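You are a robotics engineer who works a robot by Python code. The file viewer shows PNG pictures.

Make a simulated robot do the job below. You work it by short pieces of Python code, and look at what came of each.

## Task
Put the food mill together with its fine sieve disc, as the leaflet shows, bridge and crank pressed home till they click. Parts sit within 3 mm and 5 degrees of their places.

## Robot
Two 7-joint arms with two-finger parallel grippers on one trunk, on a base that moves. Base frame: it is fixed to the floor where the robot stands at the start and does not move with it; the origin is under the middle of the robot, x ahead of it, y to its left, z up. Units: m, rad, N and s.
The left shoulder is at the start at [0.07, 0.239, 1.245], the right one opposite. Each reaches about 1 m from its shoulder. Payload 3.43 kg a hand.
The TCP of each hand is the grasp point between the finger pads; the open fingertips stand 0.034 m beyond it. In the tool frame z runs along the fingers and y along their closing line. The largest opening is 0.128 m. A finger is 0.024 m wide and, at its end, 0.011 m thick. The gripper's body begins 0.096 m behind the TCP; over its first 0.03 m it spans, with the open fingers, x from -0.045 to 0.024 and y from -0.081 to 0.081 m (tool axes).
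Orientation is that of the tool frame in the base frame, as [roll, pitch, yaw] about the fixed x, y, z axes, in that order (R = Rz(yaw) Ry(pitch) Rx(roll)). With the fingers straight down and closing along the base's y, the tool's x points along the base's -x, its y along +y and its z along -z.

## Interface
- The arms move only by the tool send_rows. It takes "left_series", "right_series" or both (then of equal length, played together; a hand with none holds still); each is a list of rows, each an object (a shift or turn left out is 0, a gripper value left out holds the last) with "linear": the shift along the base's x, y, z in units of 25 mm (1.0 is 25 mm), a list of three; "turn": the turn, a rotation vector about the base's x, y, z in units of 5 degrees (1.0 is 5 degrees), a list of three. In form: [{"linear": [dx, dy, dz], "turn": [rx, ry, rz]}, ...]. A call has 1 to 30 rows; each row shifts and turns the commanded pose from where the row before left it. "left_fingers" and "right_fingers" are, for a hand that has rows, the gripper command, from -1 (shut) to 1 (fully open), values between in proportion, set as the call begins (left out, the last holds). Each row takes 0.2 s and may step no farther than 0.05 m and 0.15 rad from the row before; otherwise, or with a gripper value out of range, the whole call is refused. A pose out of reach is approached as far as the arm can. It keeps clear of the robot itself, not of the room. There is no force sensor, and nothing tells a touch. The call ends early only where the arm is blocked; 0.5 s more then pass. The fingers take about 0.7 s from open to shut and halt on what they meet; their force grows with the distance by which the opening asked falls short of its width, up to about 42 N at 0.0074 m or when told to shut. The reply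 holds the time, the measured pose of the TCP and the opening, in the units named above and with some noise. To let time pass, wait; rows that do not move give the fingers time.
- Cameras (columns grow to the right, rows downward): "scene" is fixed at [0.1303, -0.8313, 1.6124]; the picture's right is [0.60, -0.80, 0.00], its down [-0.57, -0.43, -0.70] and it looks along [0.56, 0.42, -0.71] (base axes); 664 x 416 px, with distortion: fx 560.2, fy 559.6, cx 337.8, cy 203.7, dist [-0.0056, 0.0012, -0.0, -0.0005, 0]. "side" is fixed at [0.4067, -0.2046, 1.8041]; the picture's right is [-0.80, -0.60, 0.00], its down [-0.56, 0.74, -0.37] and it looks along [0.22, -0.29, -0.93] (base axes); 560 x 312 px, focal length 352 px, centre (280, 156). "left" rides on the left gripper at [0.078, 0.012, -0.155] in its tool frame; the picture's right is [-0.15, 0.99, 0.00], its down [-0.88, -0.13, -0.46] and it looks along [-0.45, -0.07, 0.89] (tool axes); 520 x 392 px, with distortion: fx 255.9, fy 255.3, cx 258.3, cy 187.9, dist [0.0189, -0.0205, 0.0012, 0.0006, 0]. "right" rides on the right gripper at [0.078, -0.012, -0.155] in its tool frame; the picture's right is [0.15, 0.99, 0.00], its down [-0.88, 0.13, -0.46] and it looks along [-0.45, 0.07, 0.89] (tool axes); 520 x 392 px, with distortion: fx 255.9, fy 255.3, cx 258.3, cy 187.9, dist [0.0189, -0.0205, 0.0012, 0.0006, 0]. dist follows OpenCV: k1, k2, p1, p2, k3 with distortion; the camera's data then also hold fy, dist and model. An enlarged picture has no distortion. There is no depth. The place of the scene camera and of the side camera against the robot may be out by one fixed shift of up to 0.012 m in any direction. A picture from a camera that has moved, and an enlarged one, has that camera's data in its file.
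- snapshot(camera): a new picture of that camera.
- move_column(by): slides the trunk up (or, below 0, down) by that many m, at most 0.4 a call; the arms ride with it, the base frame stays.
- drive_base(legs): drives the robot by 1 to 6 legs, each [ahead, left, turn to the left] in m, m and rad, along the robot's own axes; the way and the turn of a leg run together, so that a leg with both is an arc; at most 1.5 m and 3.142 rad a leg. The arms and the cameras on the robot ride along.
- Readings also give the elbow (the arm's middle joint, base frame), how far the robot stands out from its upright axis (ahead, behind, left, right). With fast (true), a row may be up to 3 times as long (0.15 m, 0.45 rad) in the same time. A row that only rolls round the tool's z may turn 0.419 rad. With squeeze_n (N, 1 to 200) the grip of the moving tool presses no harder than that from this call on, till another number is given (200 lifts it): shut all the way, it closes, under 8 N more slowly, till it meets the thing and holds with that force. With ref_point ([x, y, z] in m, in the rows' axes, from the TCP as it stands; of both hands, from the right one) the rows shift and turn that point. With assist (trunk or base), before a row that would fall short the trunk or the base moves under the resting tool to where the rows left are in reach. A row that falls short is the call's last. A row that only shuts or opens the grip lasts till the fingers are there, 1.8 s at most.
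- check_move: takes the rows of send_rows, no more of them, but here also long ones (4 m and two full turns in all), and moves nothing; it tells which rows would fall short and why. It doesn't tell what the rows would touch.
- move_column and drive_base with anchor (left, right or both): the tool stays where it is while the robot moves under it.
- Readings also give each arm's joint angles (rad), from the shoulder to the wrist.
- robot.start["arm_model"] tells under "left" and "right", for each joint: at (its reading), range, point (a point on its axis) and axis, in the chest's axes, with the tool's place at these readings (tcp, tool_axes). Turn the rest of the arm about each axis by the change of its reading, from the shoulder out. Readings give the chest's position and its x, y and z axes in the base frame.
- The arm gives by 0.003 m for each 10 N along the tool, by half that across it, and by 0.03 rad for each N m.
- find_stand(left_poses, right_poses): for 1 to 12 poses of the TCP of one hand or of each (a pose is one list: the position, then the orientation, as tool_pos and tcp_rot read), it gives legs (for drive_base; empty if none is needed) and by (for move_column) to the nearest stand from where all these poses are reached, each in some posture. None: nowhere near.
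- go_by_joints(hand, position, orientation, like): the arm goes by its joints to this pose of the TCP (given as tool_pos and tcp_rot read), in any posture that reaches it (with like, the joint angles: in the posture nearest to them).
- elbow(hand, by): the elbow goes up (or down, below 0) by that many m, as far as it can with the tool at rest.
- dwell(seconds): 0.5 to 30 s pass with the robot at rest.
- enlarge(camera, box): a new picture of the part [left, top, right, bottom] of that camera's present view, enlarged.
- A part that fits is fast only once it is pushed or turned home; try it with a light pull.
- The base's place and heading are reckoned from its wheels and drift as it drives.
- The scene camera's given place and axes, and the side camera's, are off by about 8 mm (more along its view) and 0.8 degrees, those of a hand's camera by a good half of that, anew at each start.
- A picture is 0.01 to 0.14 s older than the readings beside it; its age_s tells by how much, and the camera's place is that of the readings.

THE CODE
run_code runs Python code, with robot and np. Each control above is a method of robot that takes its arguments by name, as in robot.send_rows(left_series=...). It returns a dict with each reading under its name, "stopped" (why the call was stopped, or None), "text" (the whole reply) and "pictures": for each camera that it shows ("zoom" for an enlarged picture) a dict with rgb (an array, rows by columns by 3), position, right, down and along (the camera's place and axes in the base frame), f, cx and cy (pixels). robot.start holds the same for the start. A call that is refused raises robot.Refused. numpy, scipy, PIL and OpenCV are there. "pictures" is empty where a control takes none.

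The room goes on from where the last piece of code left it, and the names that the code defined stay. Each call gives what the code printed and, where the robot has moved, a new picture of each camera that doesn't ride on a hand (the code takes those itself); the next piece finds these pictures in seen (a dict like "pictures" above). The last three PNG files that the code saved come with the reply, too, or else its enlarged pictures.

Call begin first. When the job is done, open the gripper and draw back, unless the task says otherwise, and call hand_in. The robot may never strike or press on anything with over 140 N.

Request:
begin()

```text
The code runs in /workdir/runs/start0.
time: 0.0
left_tool_pos: [0.5607, -0.1068, 1.1996]
left_tcp_rot: [-3.141, -0.003, -3.141]
left_grip_width: 0.1282
left_joint angles: [1.813, 0.017, -1.374, 1.419, -1.358, 1.799, -1.693]
left_elbow: [0.4853, 0.2169, 1.3566]
right_tool_pos: [0.4, -0.413, 1.1345]
right_tcp_rot: [-3.141, -0.002, -3.141]
right_grip_width: 0.128
right_joint angles: [1.234, 1.299, -0.74, 2.272, -1.302, 2.011, -2.147]
right_elbow: [0.2068, -0.6485, 1.2236]
trunk travel left (down, up): [-0.725, 0.215]
robot x, y, heading: [-0.0001, 0.0001, -0.005]
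stands out: [0.606, 0.299, 0.301, 0.731]
chest position: [0.0043, -0.0027, 1.2441]
chest axes: [[1.0, 0.0, -0.0037], [0.0, 1.0, 0.0022], [0.0037, -0.0022, 1.0]]
at 0 s; pictures: scene, side
```

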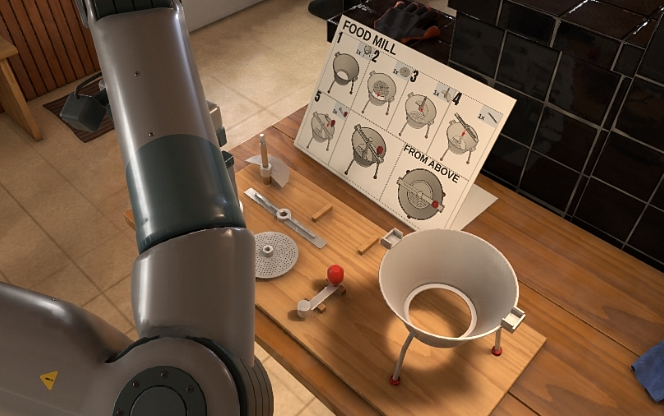

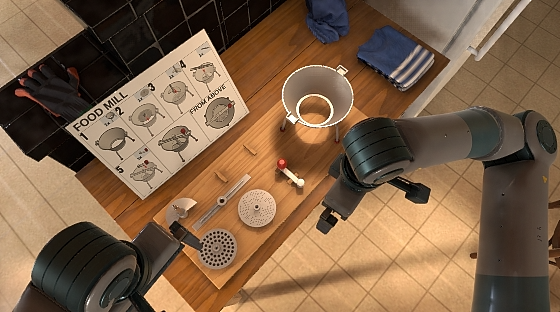

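```python
from PIL import Image
import os
print(robot.start.keys())
print(robot.start['text'])
def save(p,name,scale=1):
    im=Image.fromarray(p['rgb'])
    if scale!=1: im=im.resize((int(im.width*scale),int(im.height*scale)),Image.LANCZOS)
    im.save(name)
r=robot.enlarge(camera='scene',box=[290,10,520,240]); save(r['pictures']['zoom'],'a.png'); print(r['pictures']['zoom']['rgb'].shape, {k:v for k,v in r['pictures']['zoom'].items() if k!='rgb'})
r=robot.snapshot(camera='left'); save(r['pictures']['left'],'b.png',2);print({k:v for k,v in r['pictures']['left'].items() if k!='rgb'})
r=robot.snapshot(camera='right'); save(r['pictures']['right'],'c.png',2)
print(r['text'])
print(robot.start['arm_model'])
```

```text
dict_keys(['stopped', 'text', 'time', 'left_tool_pos', 'left_tcp_rot', 'left_grip_width', 'left_joint angles', 'left_elbow', 'right_tool_pos', 'right_tcp_rot', 'right_grip_width', 'right_joint angles', 'right_elbow', 'trunk travel left (down, up)', 'robot x, y, heading', 'stands out', 'chest position', 'chest axes', 'pictures', 'arm_model'])
time: 0.0
left_tool_pos: [0.5607, -0.1068, 1.1996]
left_tcp_rot: [-3.141, -0.003, -3.141]
left_grip_width: 0.1282
left_joint angles: [1.813, 0.017, -1.374, 1.419, -1.358, 1.799, -1.693]
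left_elbow: [0.4853, 0.2169, 1.3566]
right_tool_pos: [0.4, -0.413, 1.1345]
right_tcp_rot: [-3.141, -0.002, -3.141]
right_grip_width: 0.128
right_joint angles: [1.234, 1.299, -0.74, 2.272, -1.302, 2.011, -2.147]
right_elbow: [0.2068, -0.6485, 1.2236]
trunk travel left (down, up): [-0.725, 0.215]
robot x, y, heading: [-0.0001, 0.0001, -0.005]
stands out: [0.606, 0.299, 0.301, 0.731]
chest position: [0.0043, -0.0027, 1.2441]
chest axes: [[1.0, 0.0, -0.0037], [0.0, 1.0, 0.0022], [0.0037, -0.0022, 1.0]]
(415, 664, 3) {'position': array([ 0.1303, -0.8313,  1.6124]), 'right': array([ 0.603 , -0.7977,  0.    ]), 'down': array([-0.5673, -0.4288, -0.7031]), 'along': array([ 0.5609,  0.424 , -0.7111]), 'f': 1008.4, 'cx': 210.6, 'cy': 349.4, 'age_s': 0.056}
{'position': array([ 0.4851, -0.097 ,  1.354 ]), 'right': array([1.486e-01, 9.889e-01, 8.000e-04]), 'down': array([ 0.8807, -0.1327,  0.4546]), 'along': array([ 0.4496, -0.0668, -0.8907]), 'f': 255.9, 'cx': 258.3, 'cy': 187.9, 'fy': 255.3, 'dist': array([ 0.0189, -0.0205,  0.0012,  0.0006,  0.    ]), 'model': 'radial', 'age_s': 0.015}
taken
{'left': {'at': [1.81287, 0.0178, -1.37427, 1.41878, -1.35856, 1.79926, -1.69245], 'range': [[-1.15192, 2.96706], [-0.40143, 2.56563], [-2.56563, 2.56563], [0.03491, 2.51327], [-2.86234, 2.86234], [-2.00713, 2.00713], [-3.00197, 3.00197]], 'point': [[0.0654, 0.166, 0.0002], [0.0654, 0.2421, 0.0001], [0.1901, 0.2445, 0.0313], [0.4799, 0.218, 0.1106], [0.5239, 0.1194, 0.1423], [0.5506, -0.1018, 0.1951], [0.551, -0.1019, 0.1401]], 'axis': [[0.0, -1.0, 0.0022], [-0.2432, 0.0021, 0.97], [-0.9698, -0.0183, -0.2431], [0.2419, -0.1974, -0.95], [-0.1167, 0.9661, -0.2304], [0.9926, 0.1212, 0.0057], [-0.0062, 0.0032, 1.0]], 'slides': [False, False, False, False, False, False, False], 'tcp': [0.5521, -0.1025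, -0.0409], 'tool_axes': [[-1.0, 0.0001, -0.0062], [0.0002, 1.0, -0.0032], [0.0062, -0.0032, -1.0]]}, 'right': {'at': [1.23377, 1.29887, -0.73985, 2.2719, -1.30167, 2.01044, -2.14641], 'range': [[-1.15192, 2.96706], [-0.40143, 2.56563], [-2.56563, 2.56563], [0.03491, 2.51327], [-2.86234, 2.86234], [-2.00713, 2.00713], [-3.00197, 3.00197]], 'point': [[0.0654, -0.1606, 0.001], [0.0654, -0.2368, 0.0011], [0.0981, -0.3606, -0.0099], [0.2021, -0.6436, -0.0198], [0.2792, -0.5818, 0.0341], [0.3913, -0.4077, 0.1317], [0.3916, -0.4079, 0.0767]], 'axis': [[0.0, -1.0, 0.0022], [-0.3273, -0.002, -0.9449], [0.2538, -0.9635, -0.0858], [-0.4517, -0.1965, 0.8703], [0.4898, 0.7607, 0.426], [-0.8389, 0.5442, -0.0071], [0.0062, -0.0035, -1.0]], 'slides': [False, False, False, False, False, False, False], 'tcp': [0.3928, -0.4085, -0.1043], 'tool_axes': [[-1.0, -0.0001, -0.0062], [-0.0001, 1.0, -0.0035], [0.0062, -0.0035, -1.0]]}}
at 0 s; pictures: a.png, b.png, c.png
```

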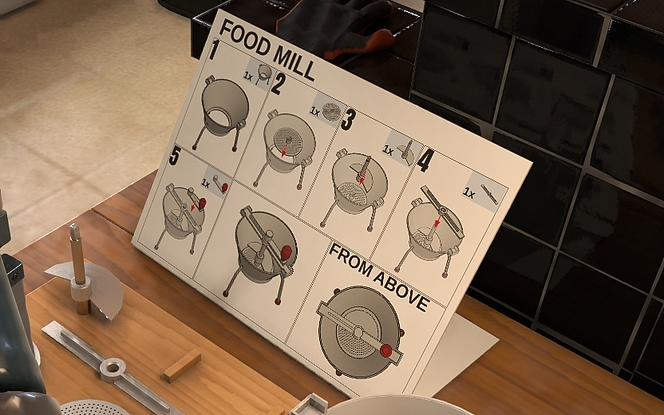

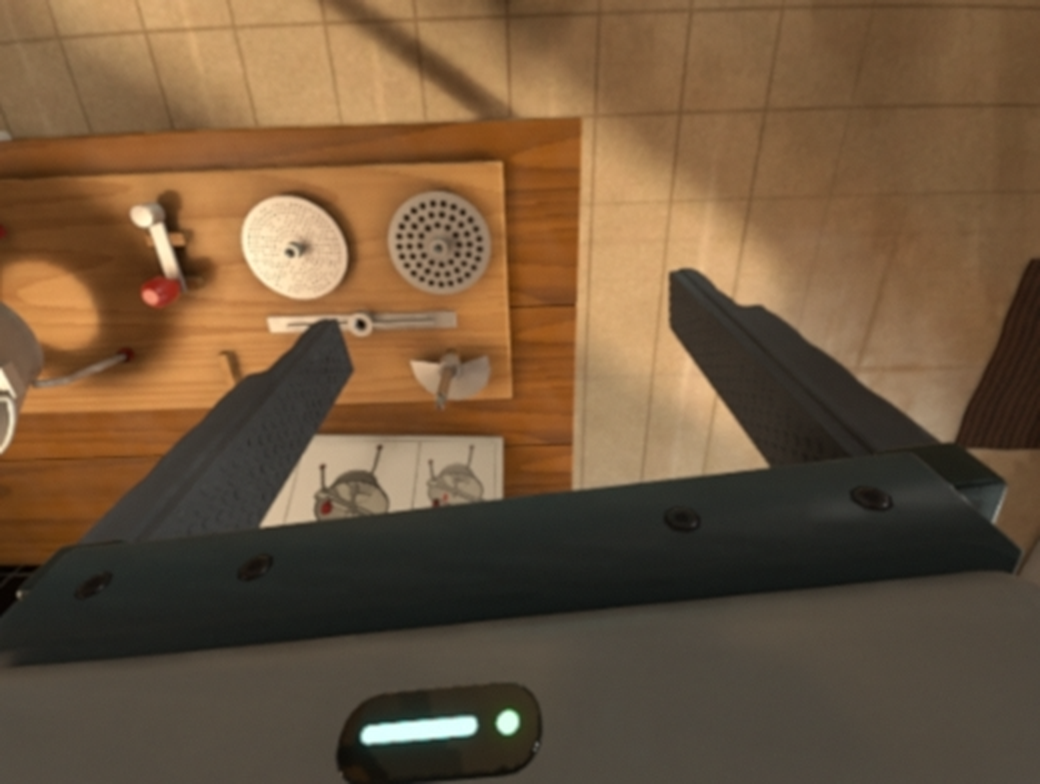

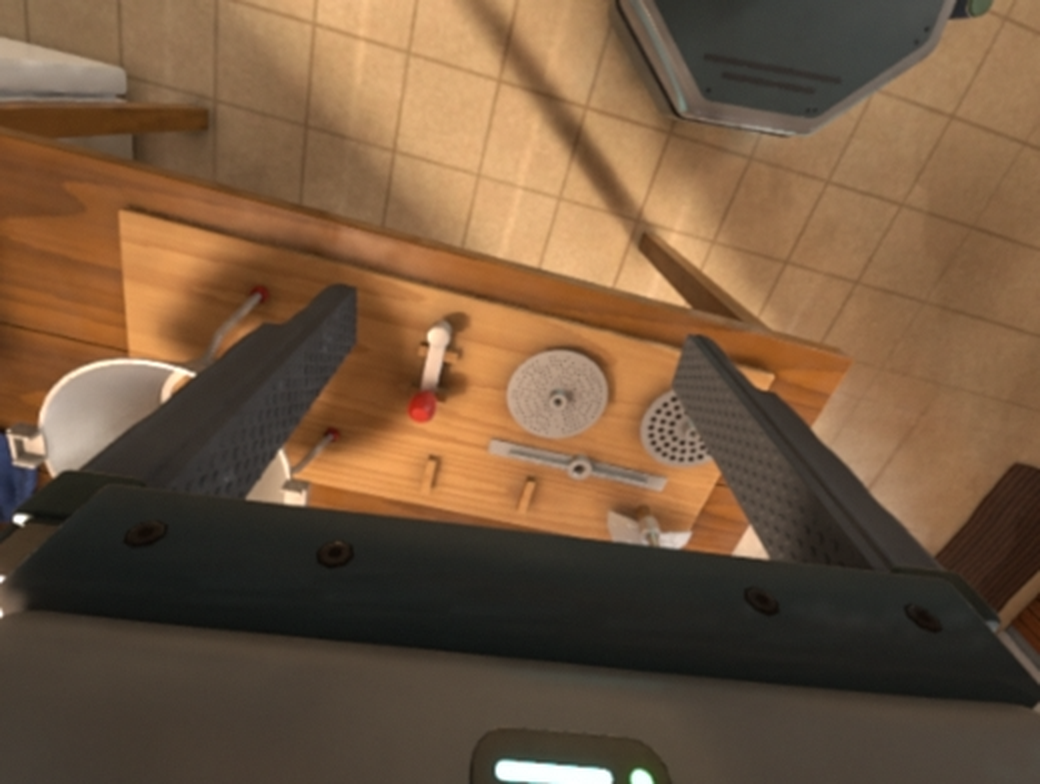

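```python
def zoom(cam,box,name=None,scale=1):
    r=robot.enlarge(camera=cam,box=[int(b) for b in box]); p=r['pictures']['zoom']
    if name: save(p,name,scale)
    return p
zoom('scene',[320,30,430,120],'a.png',1.6)
zoom('scene',[395,70,505,175],'b.png',1.6)
zoom('scene',[295,90,405,190],'c.png',1.6)
```

```text
at 0 s; pictures: a.png, b.png, c.png
```

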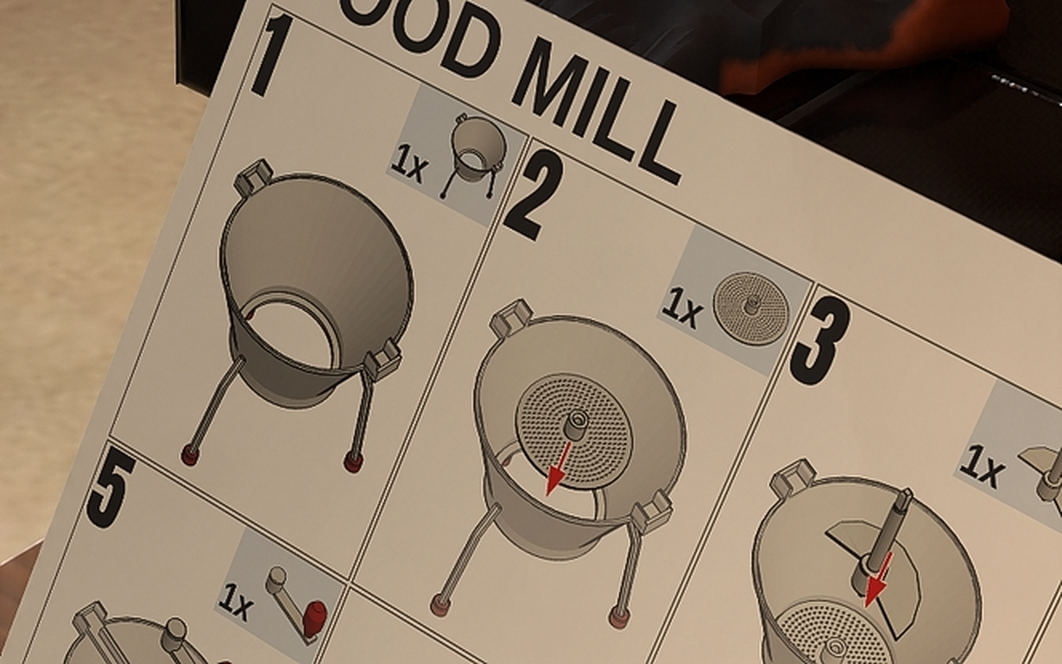

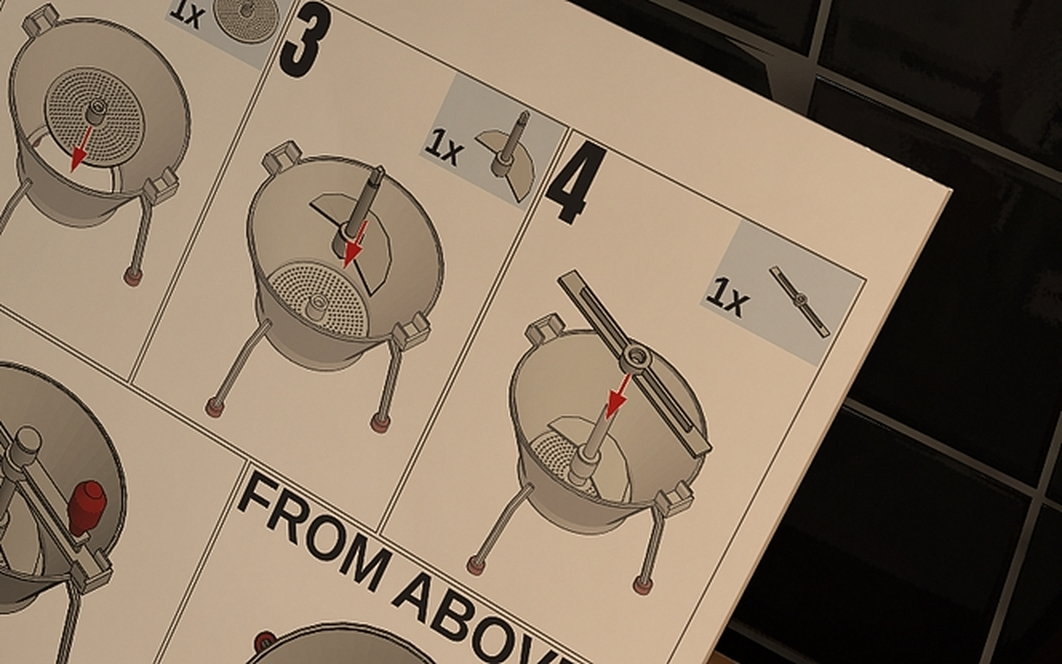

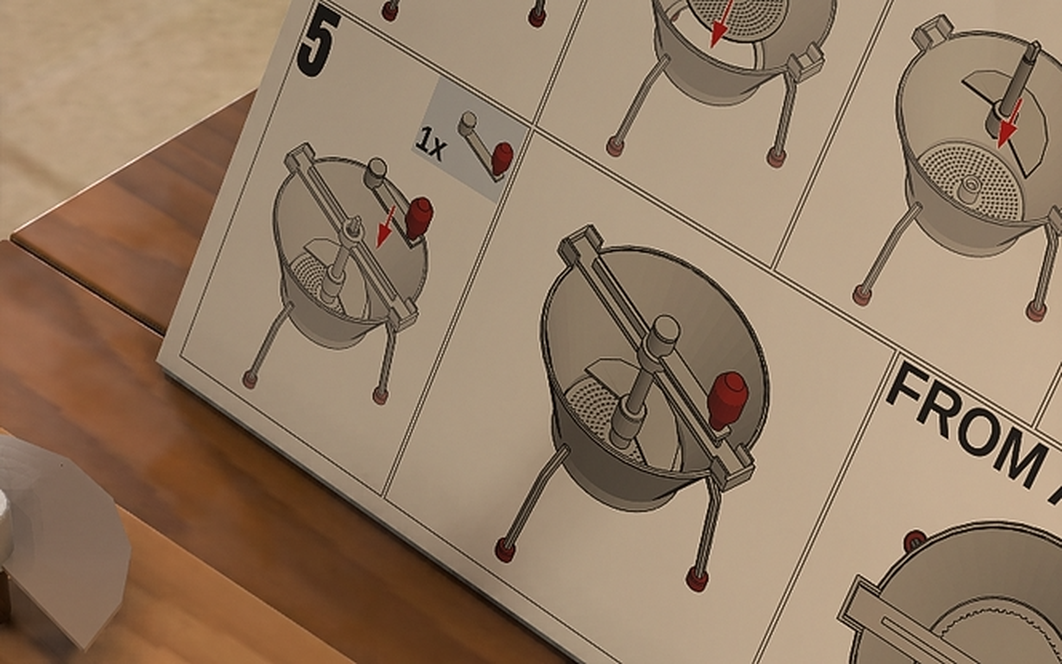

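```python
zoom('scene',[375,140,475,230],'a.png',1.6)
zoom('scene',[230,120,390,330],'b.png',2)
zoom('scene',[370,215,540,395],'c.png',2)
```

```text
at 0 s; pictures: a.png, b.png, c.png
```

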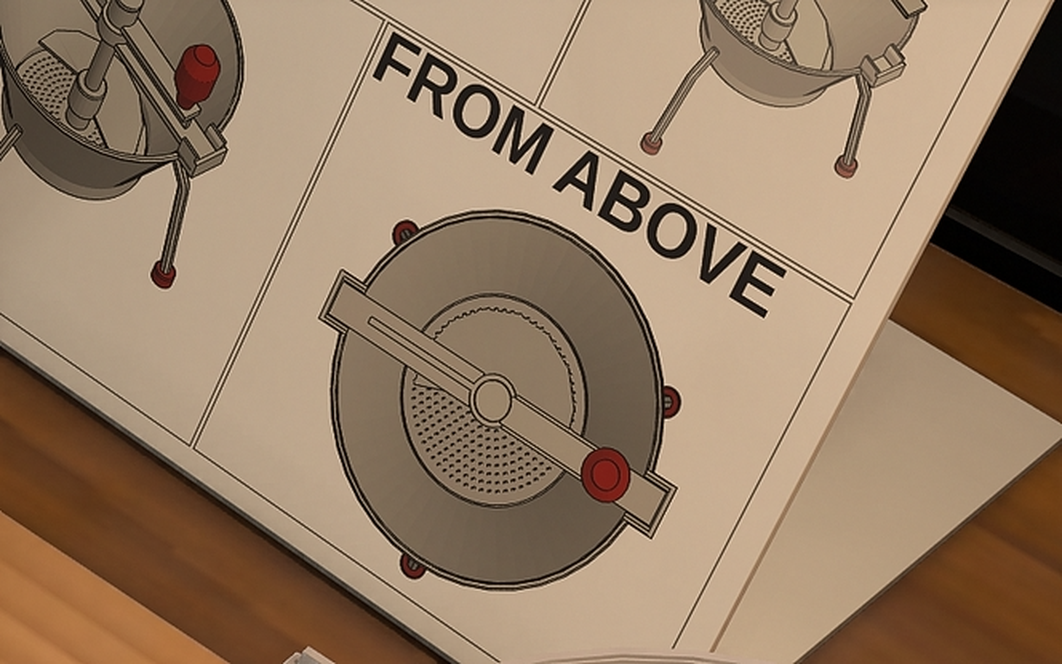

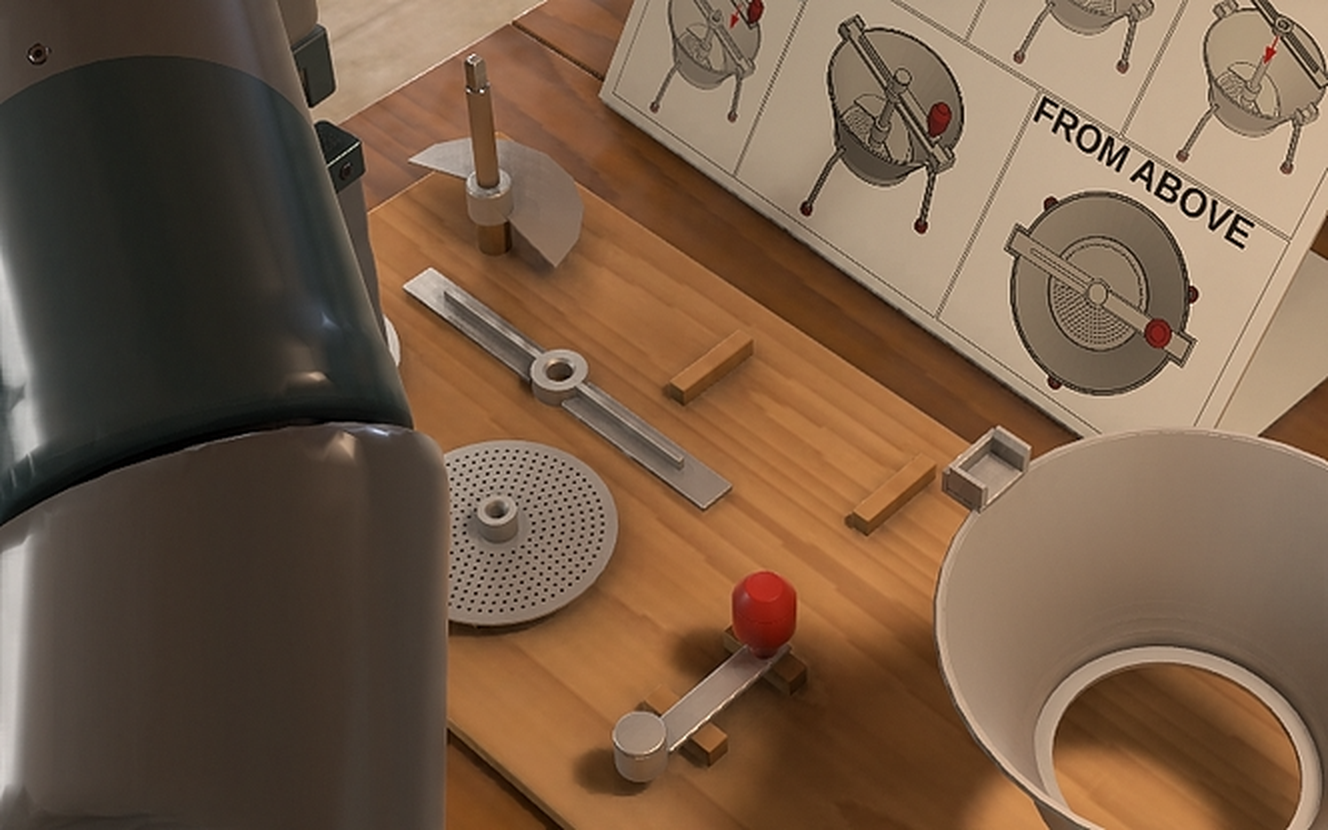

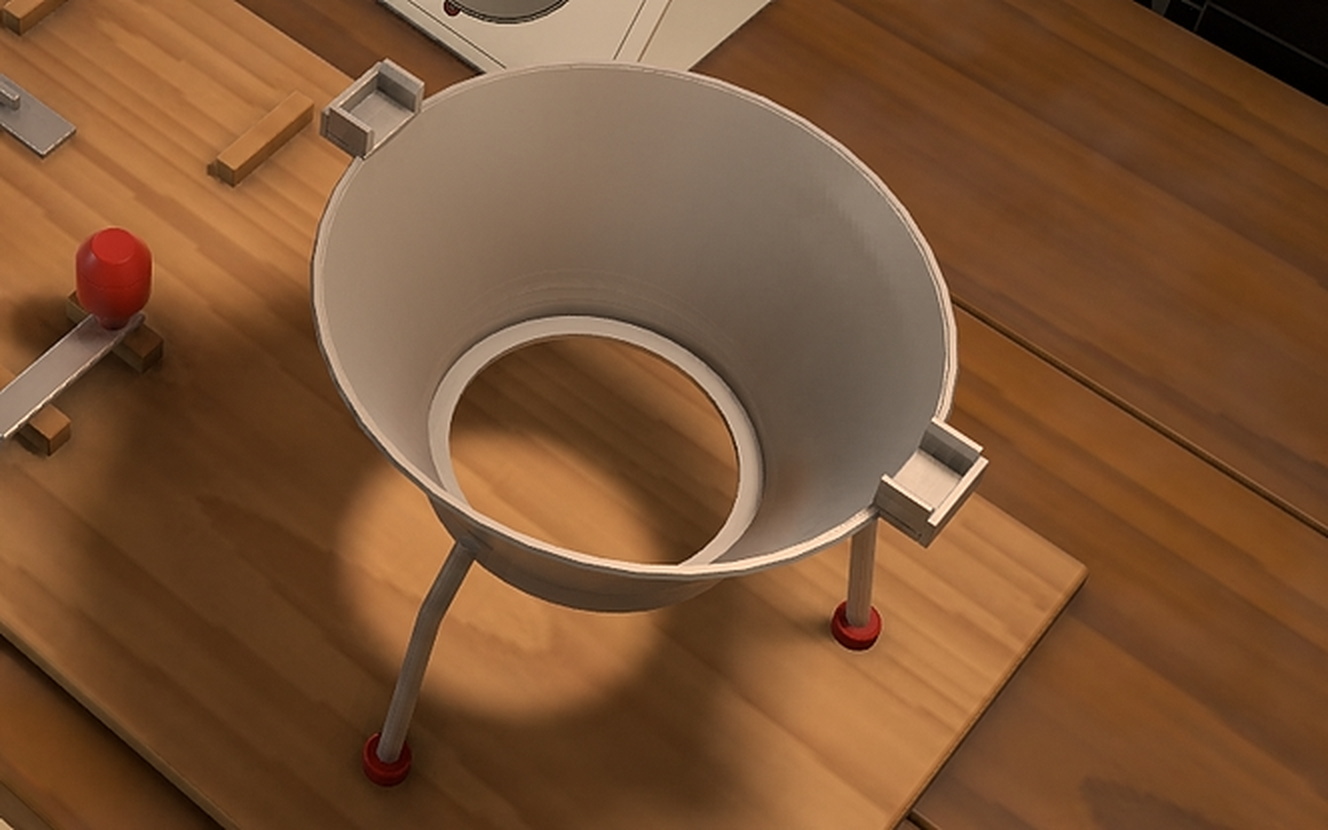

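```python
import cv2
from scipy.spatial.transform import Rotation as Rot
from scipy.optimize import least_squares
def ray(p,u,v):
    f=p['f']; fy=p.get('fy',f)
    if 'dist' in p and p['dist'] is not None:
        K=np.array([[f,0,p['cx']],[0,fy,p['cy']],[0,0,1.]])
        xy=cv2.undistortPoints(np.array([[[u,v]]],float),K,np.array(p['dist'],float))[0,0]
    else: xy=np.array([(u-p['cx'])/f,(v-p['cy'])/fy])
    d=xy[0]*np.array(p['right'])+xy[1]*np.array(p['down'])+np.array(p['along'])
    return np.array(p['position'],float),d/np.linalg.norm(d)
def tri(obs):
    A=np.zeros((3,3));b=np.zeros(3);rs=[]
    for p,u,v in obs:
        o,d=ray(p,u,v);M=np.eye(3)-np.outer(d,d);A+=M;b+=M@o;rs.append((o,M))
    X=np.linalg.solve(A,b)
    return X,[round(float(np.linalg.norm(M@(X-o))),4) for o,M in rs]
def onz(p,u,v,z):
    o,d=ray(p,u,v);return o+d*(z-o[2])/d[2]
def proj(p,X):
    X=np.atleast_2d(X)-p['position'];R=np.array([p['right'],p['down'],p['along']]);c=X@R.T
    x=c[:,0]/c[:,2];y=c[:,1]/c[:,2]
    if 'dist' in p and p['dist'] is not None:
        k1,k2,p1,p2,k3=p['dist'];r2=x*x+y*y;s=1+k1*r2+k2*r2**2+k3*r2**3
        x,y=x*s+2*p1*x*y+p2*(r2+2*x*x),y*s+p1*(r2+2*y*y)+2*p2*x*y
    return np.stack([p['f']*x+p['cx'],p.get('fy',p['f'])*y+p['cy']],1)
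np.set_printoptions(precision=4,suppress=True,linewidth=150)
S1=zoom('side',[160,140,310,280],'a.png',2)
S2=zoom('side',[265,55,370,150],'b.png',2)
C1=zoom('scene',[230,120,390,330]);C2=zoom('scene',[370,215,540,395])
print(S1['rgb'].shape,S1['f'],S1['cx'],S1['cy'])
```

```text
(312, 560, 3) 784.1 380.3 35.7
at 0 s; pictures: a.png, b.png
```

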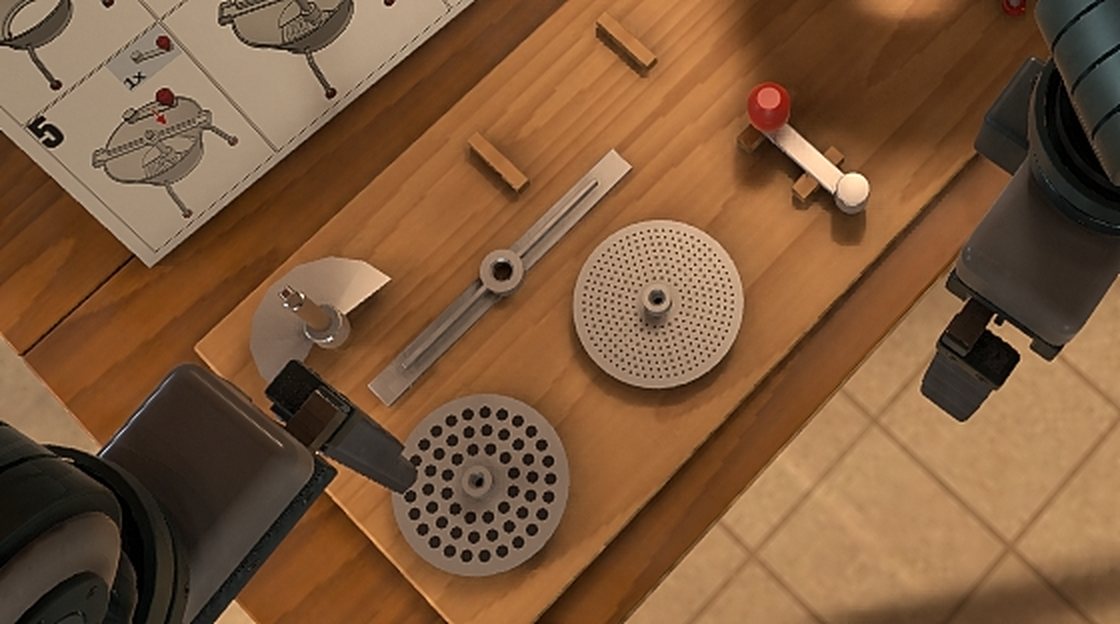

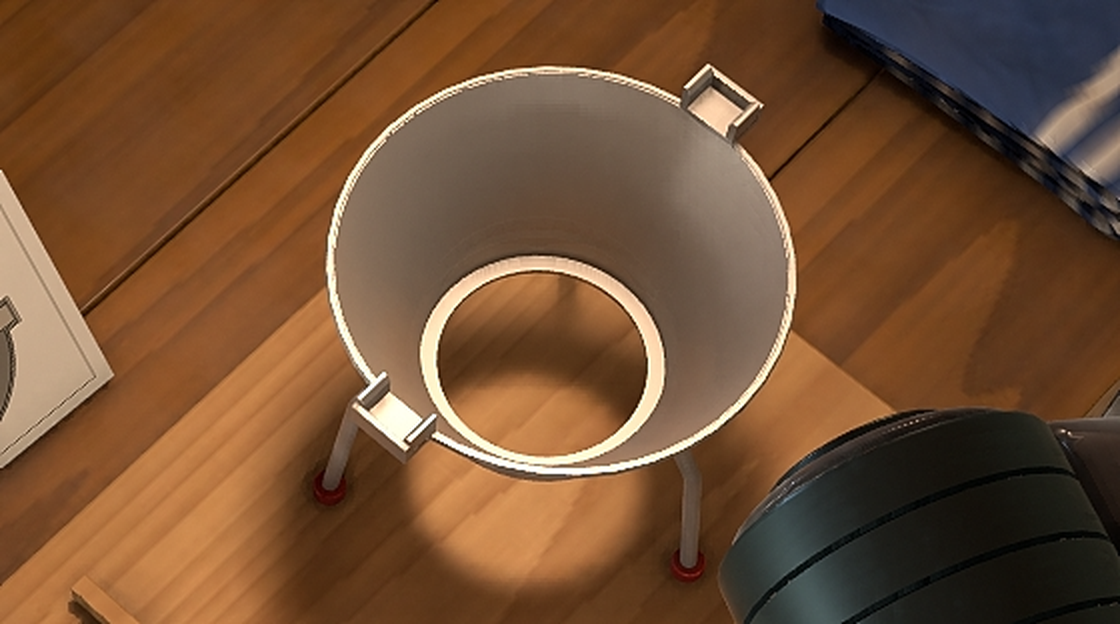

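```python
pts={'disc_hub':((497,512),(657,296)),'bridge_hub':((559,369),(501,268)),'shaft_top':((476,60),(287,293)),'crank_knob':((765,586),(769,96)),'crank_hub':((640,733),(852,188)),
'br_end1':((718,496),(622,159)),'br_end2':((417,278),(378,395))}
for k,(a,b) in pts.items():
    print(k,tri([(C1,a[0]/2,a[1]/2),(S1,b[0]/2,b[1]/2)]))
pts={'foot1':((386,760),(688,566)),'pocketL':((375,110),(392,417)),'pocketR':((925,490),(718,108)),'ring':((595,460),(543,362)),'rim':((633,318),(562,270))}
for k,(a,b) in pts.items():
    print(k,tri([(C2,a[0]/2,a[1]/2),(S2,b[0]/2,b[1]/2)]))
```

```text
disc_hub (array([ 0.5845, -0.3444,  0.8406]), [0.0133, 0.0133])
bridge_hub (array([ 0.6767, -0.3006,  0.8308]), [0.0134, 0.0134])
shaft_top (array([ 0.7321, -0.2072,  0.9426]), [0.0118, 0.0118])
crank_knob (array([ 0.6022, -0.483 ,  0.8743]), [0.012, 0.012])
crank_hub (array([ 0.5286, -0.474 ,  0.8436]), [0.0123, 0.0123])
br_end1 (array([ 0.6656, -0.4064,  0.819 ]), [0.0118, 0.0118])
br_end2 (array([ 0.6875, -0.1941,  0.8226]), [0.0138, 0.0138])
foot1 (array([ 0.5211, -0.6573,  0.8129]), [0.0109, 0.0109])
pocketL (array([ 0.6328, -0.5651,  0.9765]), [0.0098, 0.0098])
pocketR (array([ 0.6112, -0.771 ,  0.9699]), [0.0094, 0.0094])
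ring (array([ 0.6207, -0.6695,  0.8824]), [0.0107, 0.0107])
rim (array([ 0.6211, -0.6703,  0.9611]), [0.0098, 0.0098])
at 0 s; pictures: none, as the robot has not moved
```

```python
import time
def pose(r,h):
    return np.array(r[h+'_tool_pos'],float),Rot.from_euler('xyz',r[h+'_tcp_rot']).as_matrix()
for i in range(5):
    t=time.time();r=robot.dwell(seconds=0.5);print(r['right_tool_pos'],r['right_tcp_rot'],r['left_tool_pos'],r['left_tcp_rot'],r['right_grip_width'],time.time()-t)
print(r['text'])
for i in range(4):
    t=time.time();p=robot.snapshot(camera='right')['pictures']['right'];print(p['position'],p['right'],p['down'],p['along'],time.time()-t)
t=time.time();p=zoom('right',[230,150,330,250],'a.png',2);print(time.time()-t,{k:v for k,v in p.items() if k!='rgb'})
print(robot.snapshot(camera='right').keys())
```

```text
[0.4, -0.4127, 1.1343] [3.14, -0.002, -3.141] [0.5608, -0.1065, 1.1995] [-3.141, -0.003, -3.141] 0.128 0.44046711921691895
[0.4, -0.4127, 1.1343] [3.14, -0.002, -3.141] [0.5608, -0.1065, 1.1996] [-3.141, -0.003, -3.141] 0.128 0.3547828197479248
[0.4, -0.4127, 1.1343] [3.14, -0.002, -3.141] [0.5608, -0.1065, 1.1996] [-3.141, -0.003, -3.141] 0.128 0.41751646995544434
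[0.4, -0.4127, 1.1343] [3.14, -0.002, -3.141] [0.5608, -0.1065, 1.1996] [-3.141, -0.003, -3.141] 0.128 0.4317054748535156
[0.4, -0.4127, 1.1343] [3.14, -0.002, -3.141] [0.5609, -0.1065, 1.1996] [-3.141, -0.003, -3.141] 0.128 0.3832204341888428
time: 2.5
left_tool_pos: [0.5609, -0.1065, 1.1996]
left_tcp_rot: [-3.141, -0.003, -3.141]
left_grip_width: 0.1282
left_joint angles: [1.813, 0.017, -1.374, 1.417, -1.358, 1.801, -1.693]
left_elbow: [0.4853, 0.2169, 1.3566]
right_tool_pos: [0.4, -0.4127, 1.1343]
right_tcp_rot: [3.14, -0.002, -3.141]
right_grip_width: 0.128
right_joint angles: [1.234, 1.299, -0.74, 2.272, -1.3, 2.011, -2.145]
right_elbow: [0.2067, -0.6448, 1.2218]
trunk travel left (down, up): [-0.725, 0.215]
robot x, y, heading: [-0.0001, 0.0001, -0.005]
stands out: [0.606, 0.299, 0.301, 0.731]
chest position: [0.0043, -0.0027, 1.2441]
chest axes: [[1.0, 0.0, -0.0037], [0.0, 1.0, 0.0022], [0.0037, -0.0022, 1.0]]
[ 0.3248 -0.4257  1.2902] [-0.1474  0.9891  0.0011] [0.8808 0.1308 0.4551] [ 0.45    0.0681 -0.8904] 1.1161894798278809
[ 0.3248 -0.4257  1.2902] [-0.1474  0.9891  0.0011] [0.8808 0.1308 0.4551] [ 0.45    0.0681 -0.8904] 0.9482131004333496
[ 0.3248 -0.4257  1.2902] [-0.1474  0.9891  0.0011] [0.8808 0.1308 0.4551] [ 0.45    0.0681 -0.8904] 0.9387693405151367
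[ 0.3248 -0.4257  1.2902] [-0.1474  0.9891  0.0011] [0.8808 0.1308 0.4551] [ 0.45    0.0681 -0.8904] 0.819948673248291
1.2243824005126953 {'position': array([ 0.3248, -0.4257,  1.2902]), 'right': array([-0.1474,  0.9891,  0.0011]), 'down': array([0.8808, 0.1308, 0.4551]), 'along': array([ 0.45  ,  0.0681, -0.8904]), 'f': 1000.3, 'cx': 175.3, 'cy': 148.6, 'age_s': 0.021}
dict_keys(['stopped', 'text', 'taken', 'pictures'])
at 3 s; pictures: scene, side, a.png
```

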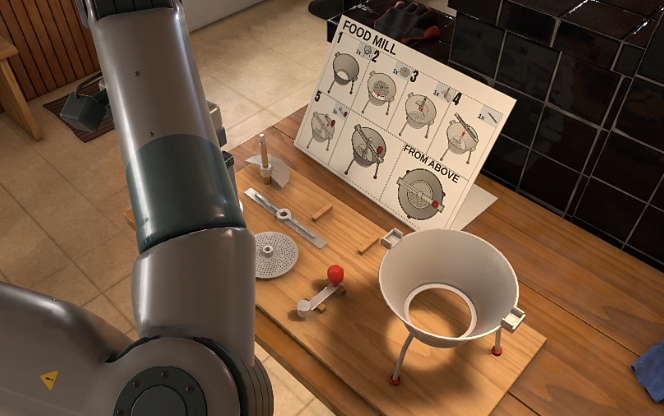

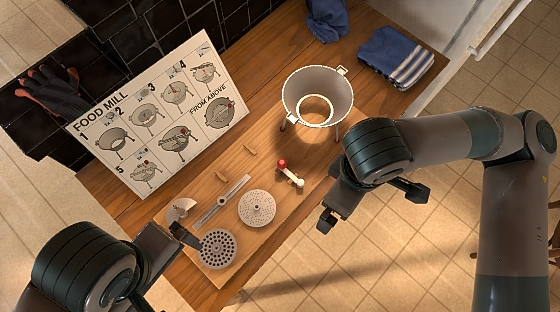

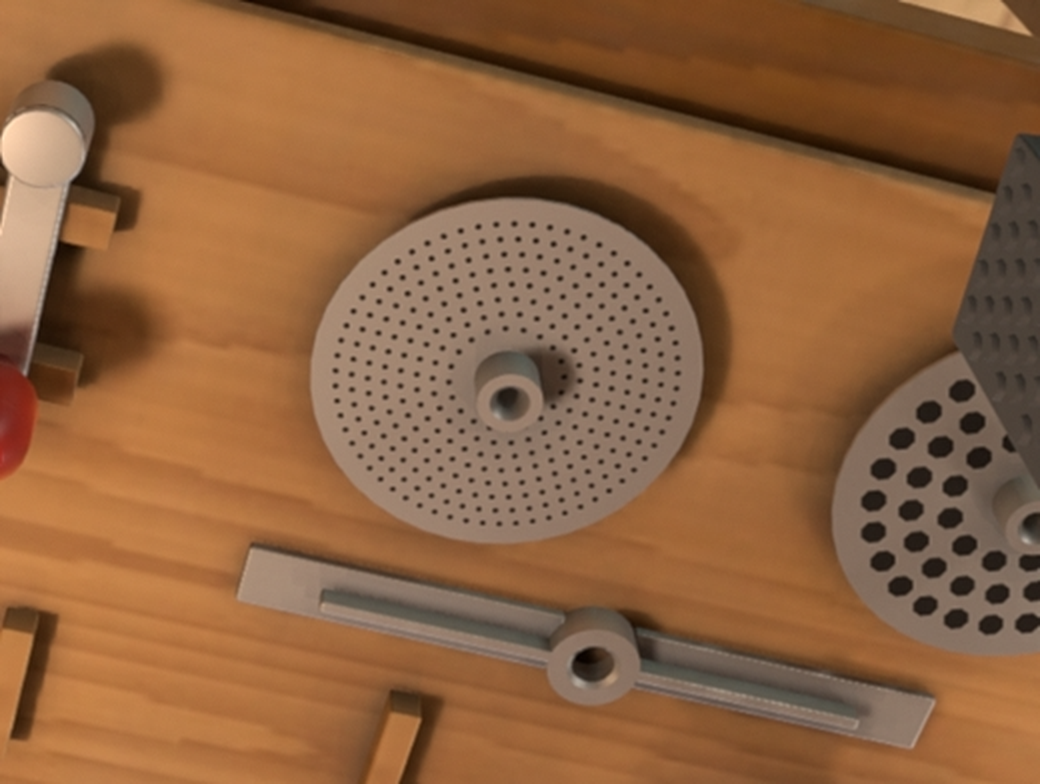

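```python
sc=seen['scene'];sd=seen['side']
for a,b in [((344,15),(64,127)),((518,98),(205,28)),((293,143),(143,200)),((436,252),(249,111))]:
    print(tri([(sc,*a),(sd,*b)]))
ST={'r':robot.dwell(seconds=0.5)}
R0=np.diag([-1.,1,-1])
def Rz(d): return Rot.from_euler('z',d,degrees=True).as_matrix()
def Ry(d): return Rot.from_euler('y',d,degrees=True).as_matrix()
def Rx(d): return Rot.from_euler('x',d,degrees=True).as_matrix()
def cur(h): return pose(ST['r'],h)
def mkrows(dp,rv,step=0.03,rstep=0.1,n=None):
    if n is None: n=max(1,int(np.ceil(max(np.linalg.norm(dp)/step,np.linalg.norm(rv)/rstep))))
    return [{'linear':(np.array(dp)/n/0.025).tolist(),'turn':(np.degrees(rv)/n/5).tolist()} for _ in range(n)]
def rows_to(h,pos,R=None,step=0.03,rstep=0.1):
    p,Rc=cur(h)
    rv=np.zeros(3) if R is None else Rot.from_matrix(R@Rc.T).as_rotvec()
    return mkrows(np.array(pos)-p,rv,step,rstep)
def send(h,rows,fingers=None,**kw):
    for i in range(0,len(rows),30):
        a={h+'_series':rows[i:i+30]}
        if fingers is not None: a[h+'_fingers']=float(fingers)
        r=robot.send_rows(**a,**kw); ST['r']=r
        if r['stopped']: print('STOPPED',r['stopped']);break
    return r
def go(h,pos,R=None,step=0.03,rstep=0.1,fingers=None,quiet=False,**kw):
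    r=send(h,rows_to(h,pos,R,step,rstep),fingers,**kw)
    p,Rc=cur(h)
    if not quiet: print(h,p,'err mm',np.round((p-pos)*1000,1),'rot err',None if R is None else np.round(np.degrees(Rot.from_matrix(Rc@R.T).as_rotvec()),2),'w',r[h+'_grip_width'])
    return r
def chk(h,pos,R=None):
    p,Rc=cur(h)
    rv=np.zeros(3) if R is None else Rot.from_matrix(R@Rc.T).as_rotvec()
    return robot.check_move(**{h+'_series':mkrows(np.array(pos)-p,rv,n=8)})['text']
for pos,y in [((0.62,-0.67,1.15),0),((0.62,-0.67,0.93),0),((0.62,-0.67,1.05),-90),((0.62,-0.67,1.05),90),((0.73,-0.21,0.95),0),((0.68,-0.3,0.86),90),((0.68,-0.3,0.86),-90)]:
    print(pos,y,chk('right',pos,Rz(y)@R0))
```

```text
(array([ 1.0119, -0.1907,  1.0722]), [0.0101, 0.0101])
(array([ 0.9446, -0.6011,  1.0737]), [0.0068, 0.0068])
(array([ 0.86  , -0.1675,  0.8219]), [0.0127, 0.0127])
(array([ 0.8008, -0.5767,  0.8012]), [0.0185, 0.0185])
(0.62, -0.67, 1.15) 0 right hand would fall short: row 7, 8 (row 7: joint 7 at its end (1 is at the shoulder); short by 0.025 m and 0.0 rad; another posture of the arm reaches the last pose; with assist the robot looks for a place from which the rows are in reach)
(0.62, -0.67, 0.93) 0 right hand would fall short: row 7, 8 (row 7: joint 7 at its end (1 is at the shoulder); short by 0.024 m and 0.0 rad; another posture of the arm reaches the last pose; with assist the robot looks for a place from which the rows are in reach)
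(0.62, -0.67, 1.05) -90 every row is in reach
(0.62, -0.67, 1.05) 90 right hand would fall short: row 3, 4, 5, 6, 7, 8 (row 3: joint 6, 7 at its end (1 is at the shoulder); short by 0.02 m and 0.087 rad; another posture of the arm reaches the last pose; with assist the robot looks for a place from which the rows are in reach)
(0.73, -0.21, 0.95) 0 every row is in reach
(0.68, -0.3, 0.86) 90 right hand would fall short: row 4, 5, 6, 7, 8 (row 4: joint 7 at its end (1 is at the shoulder); short by 0.004 m and 0.017 rad; another posture of the arm reaches the last pose; with assist the robot looks for a place from which the rows are in reach)
(0.68, -0.3, 0.86) -90 every row is in reach
at 3 s; pictures: scene, side
```

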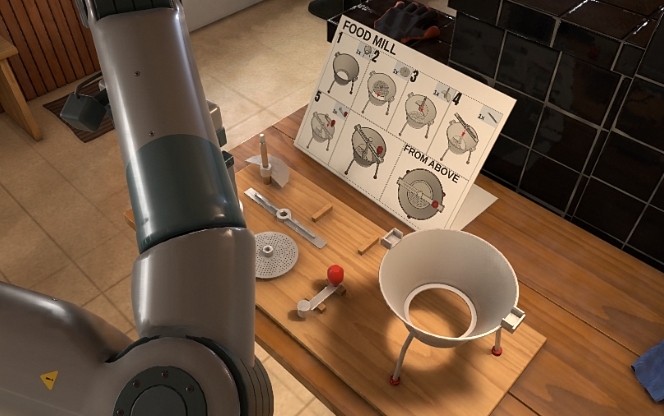

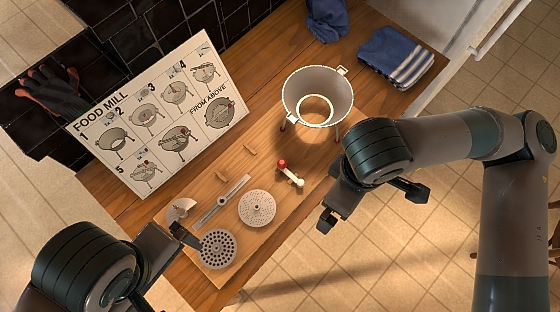

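```python
import pickle
CAM={}
for h in ['left','right']:
    p=robot.snapshot(camera=h)['pictures'][h];t,R=cur(h)
    Rc=np.array([p['right'],p['down'],p['along']]).T
    CAM[h]=(R.T@(p['position']-t),R.T@Rc);print(CAM[h])
def aim(h,T,R,D,uv=(260,130)):
    tc,Rc=CAM[h];d=np.array([(uv[0]-258.3)/255.9,(uv[1]-187.9)/255.3,1]);d/=np.linalg.norm(d)
    return np.array(T)-R@(Rc@d*D+tc)
def zoomat(cam,X,halfw,name=None,scale=2,base=None):
    if base is None: base=robot.snapshot(camera=cam)['pictures'][cam]
    X=np.array(X,float);uv=proj(base,X)[0];z=(X-base['position'])@base['along']
    H,W=base['rgb'].shape[:2]
    hh=max(base['f']*halfw/z,H/12);hw=hh*W/H
    u=np.clip(uv[0],hw,W-hw) if hw<W/2 else W/2;v=np.clip(uv[1],hh,H-hh) if hh<H/2 else H/2
    p=zoom(cam,[max(0,u-hw),max(0,v-hh),min(W,u+hw),min(H,v+hh)],name,scale);p['cam']=cam
    return p
go('left',(0.45,0.15,1.2),R0)
FD=np.array([0.585,-0.344,0.83]);CD=np.array([0.595,-0.21,0.83])
VIEWS=[]
def calview(h,R,D,T=(0.59,-0.29,0.83),uv=(260,130)):
    pos=aim(h,T,R,D,uv)
    assert pos[2]>1.02,pos
    c=chk(h,pos,R)
    if 'every row' not in c: print(pos,c);return
    go(h,pos,R);ST['r']=robot.dwell(seconds=0.7)
    b=robot.snapshot(camera=h)['pictures'][h]
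    VIEWS.append(dict(h=h,base=b,pose=cur(h),fd=zoomat(h,FD,0.07,base=b),cd=zoomat(h,CD,0.07,base=b)))
calview('right',Rz(-10)@R0,0.40)
calview('right',Rz(-50)@R0,0.40)
save(VIEWS[-1]['base'],'a.png',2);save(VIEWS[-1]['fd'],'b.png',2);save(VIEWS[-1]['cd'],'c.png',2)
```

```text
(array([ 0.0759,  0.0097, -0.1543]), array([[-0.1492, -0.8798, -0.4512],
       [ 0.9888, -0.134 , -0.0656],
       [-0.0027, -0.4561,  0.89  ]]))
(array([ 0.0755, -0.0127, -0.1558]), array([[ 0.1469, -0.88  , -0.4518],
       [ 0.9892,  0.131 ,  0.0665],
       [ 0.0008, -0.4567,  0.8896]]))
left [0.4483 0.1486 1.1988] err mm [-1.7 -1.4 -1.2] rot err [-0.15 -0.11  0.09] w 0.1282
right [ 0.5684 -0.2906  1.0626] err mm [ 1.3 -0.4  0.9] rot err [0.11 0.1  0.05] w 0.128
right [ 0.5722 -0.2739  1.0617] err mm [-0.1  1.6  0. ] rot err [-0.34  0.05 -0.05] w 0.128
at 13 s; pictures: scene, side, a.png, b.png, c.png
```

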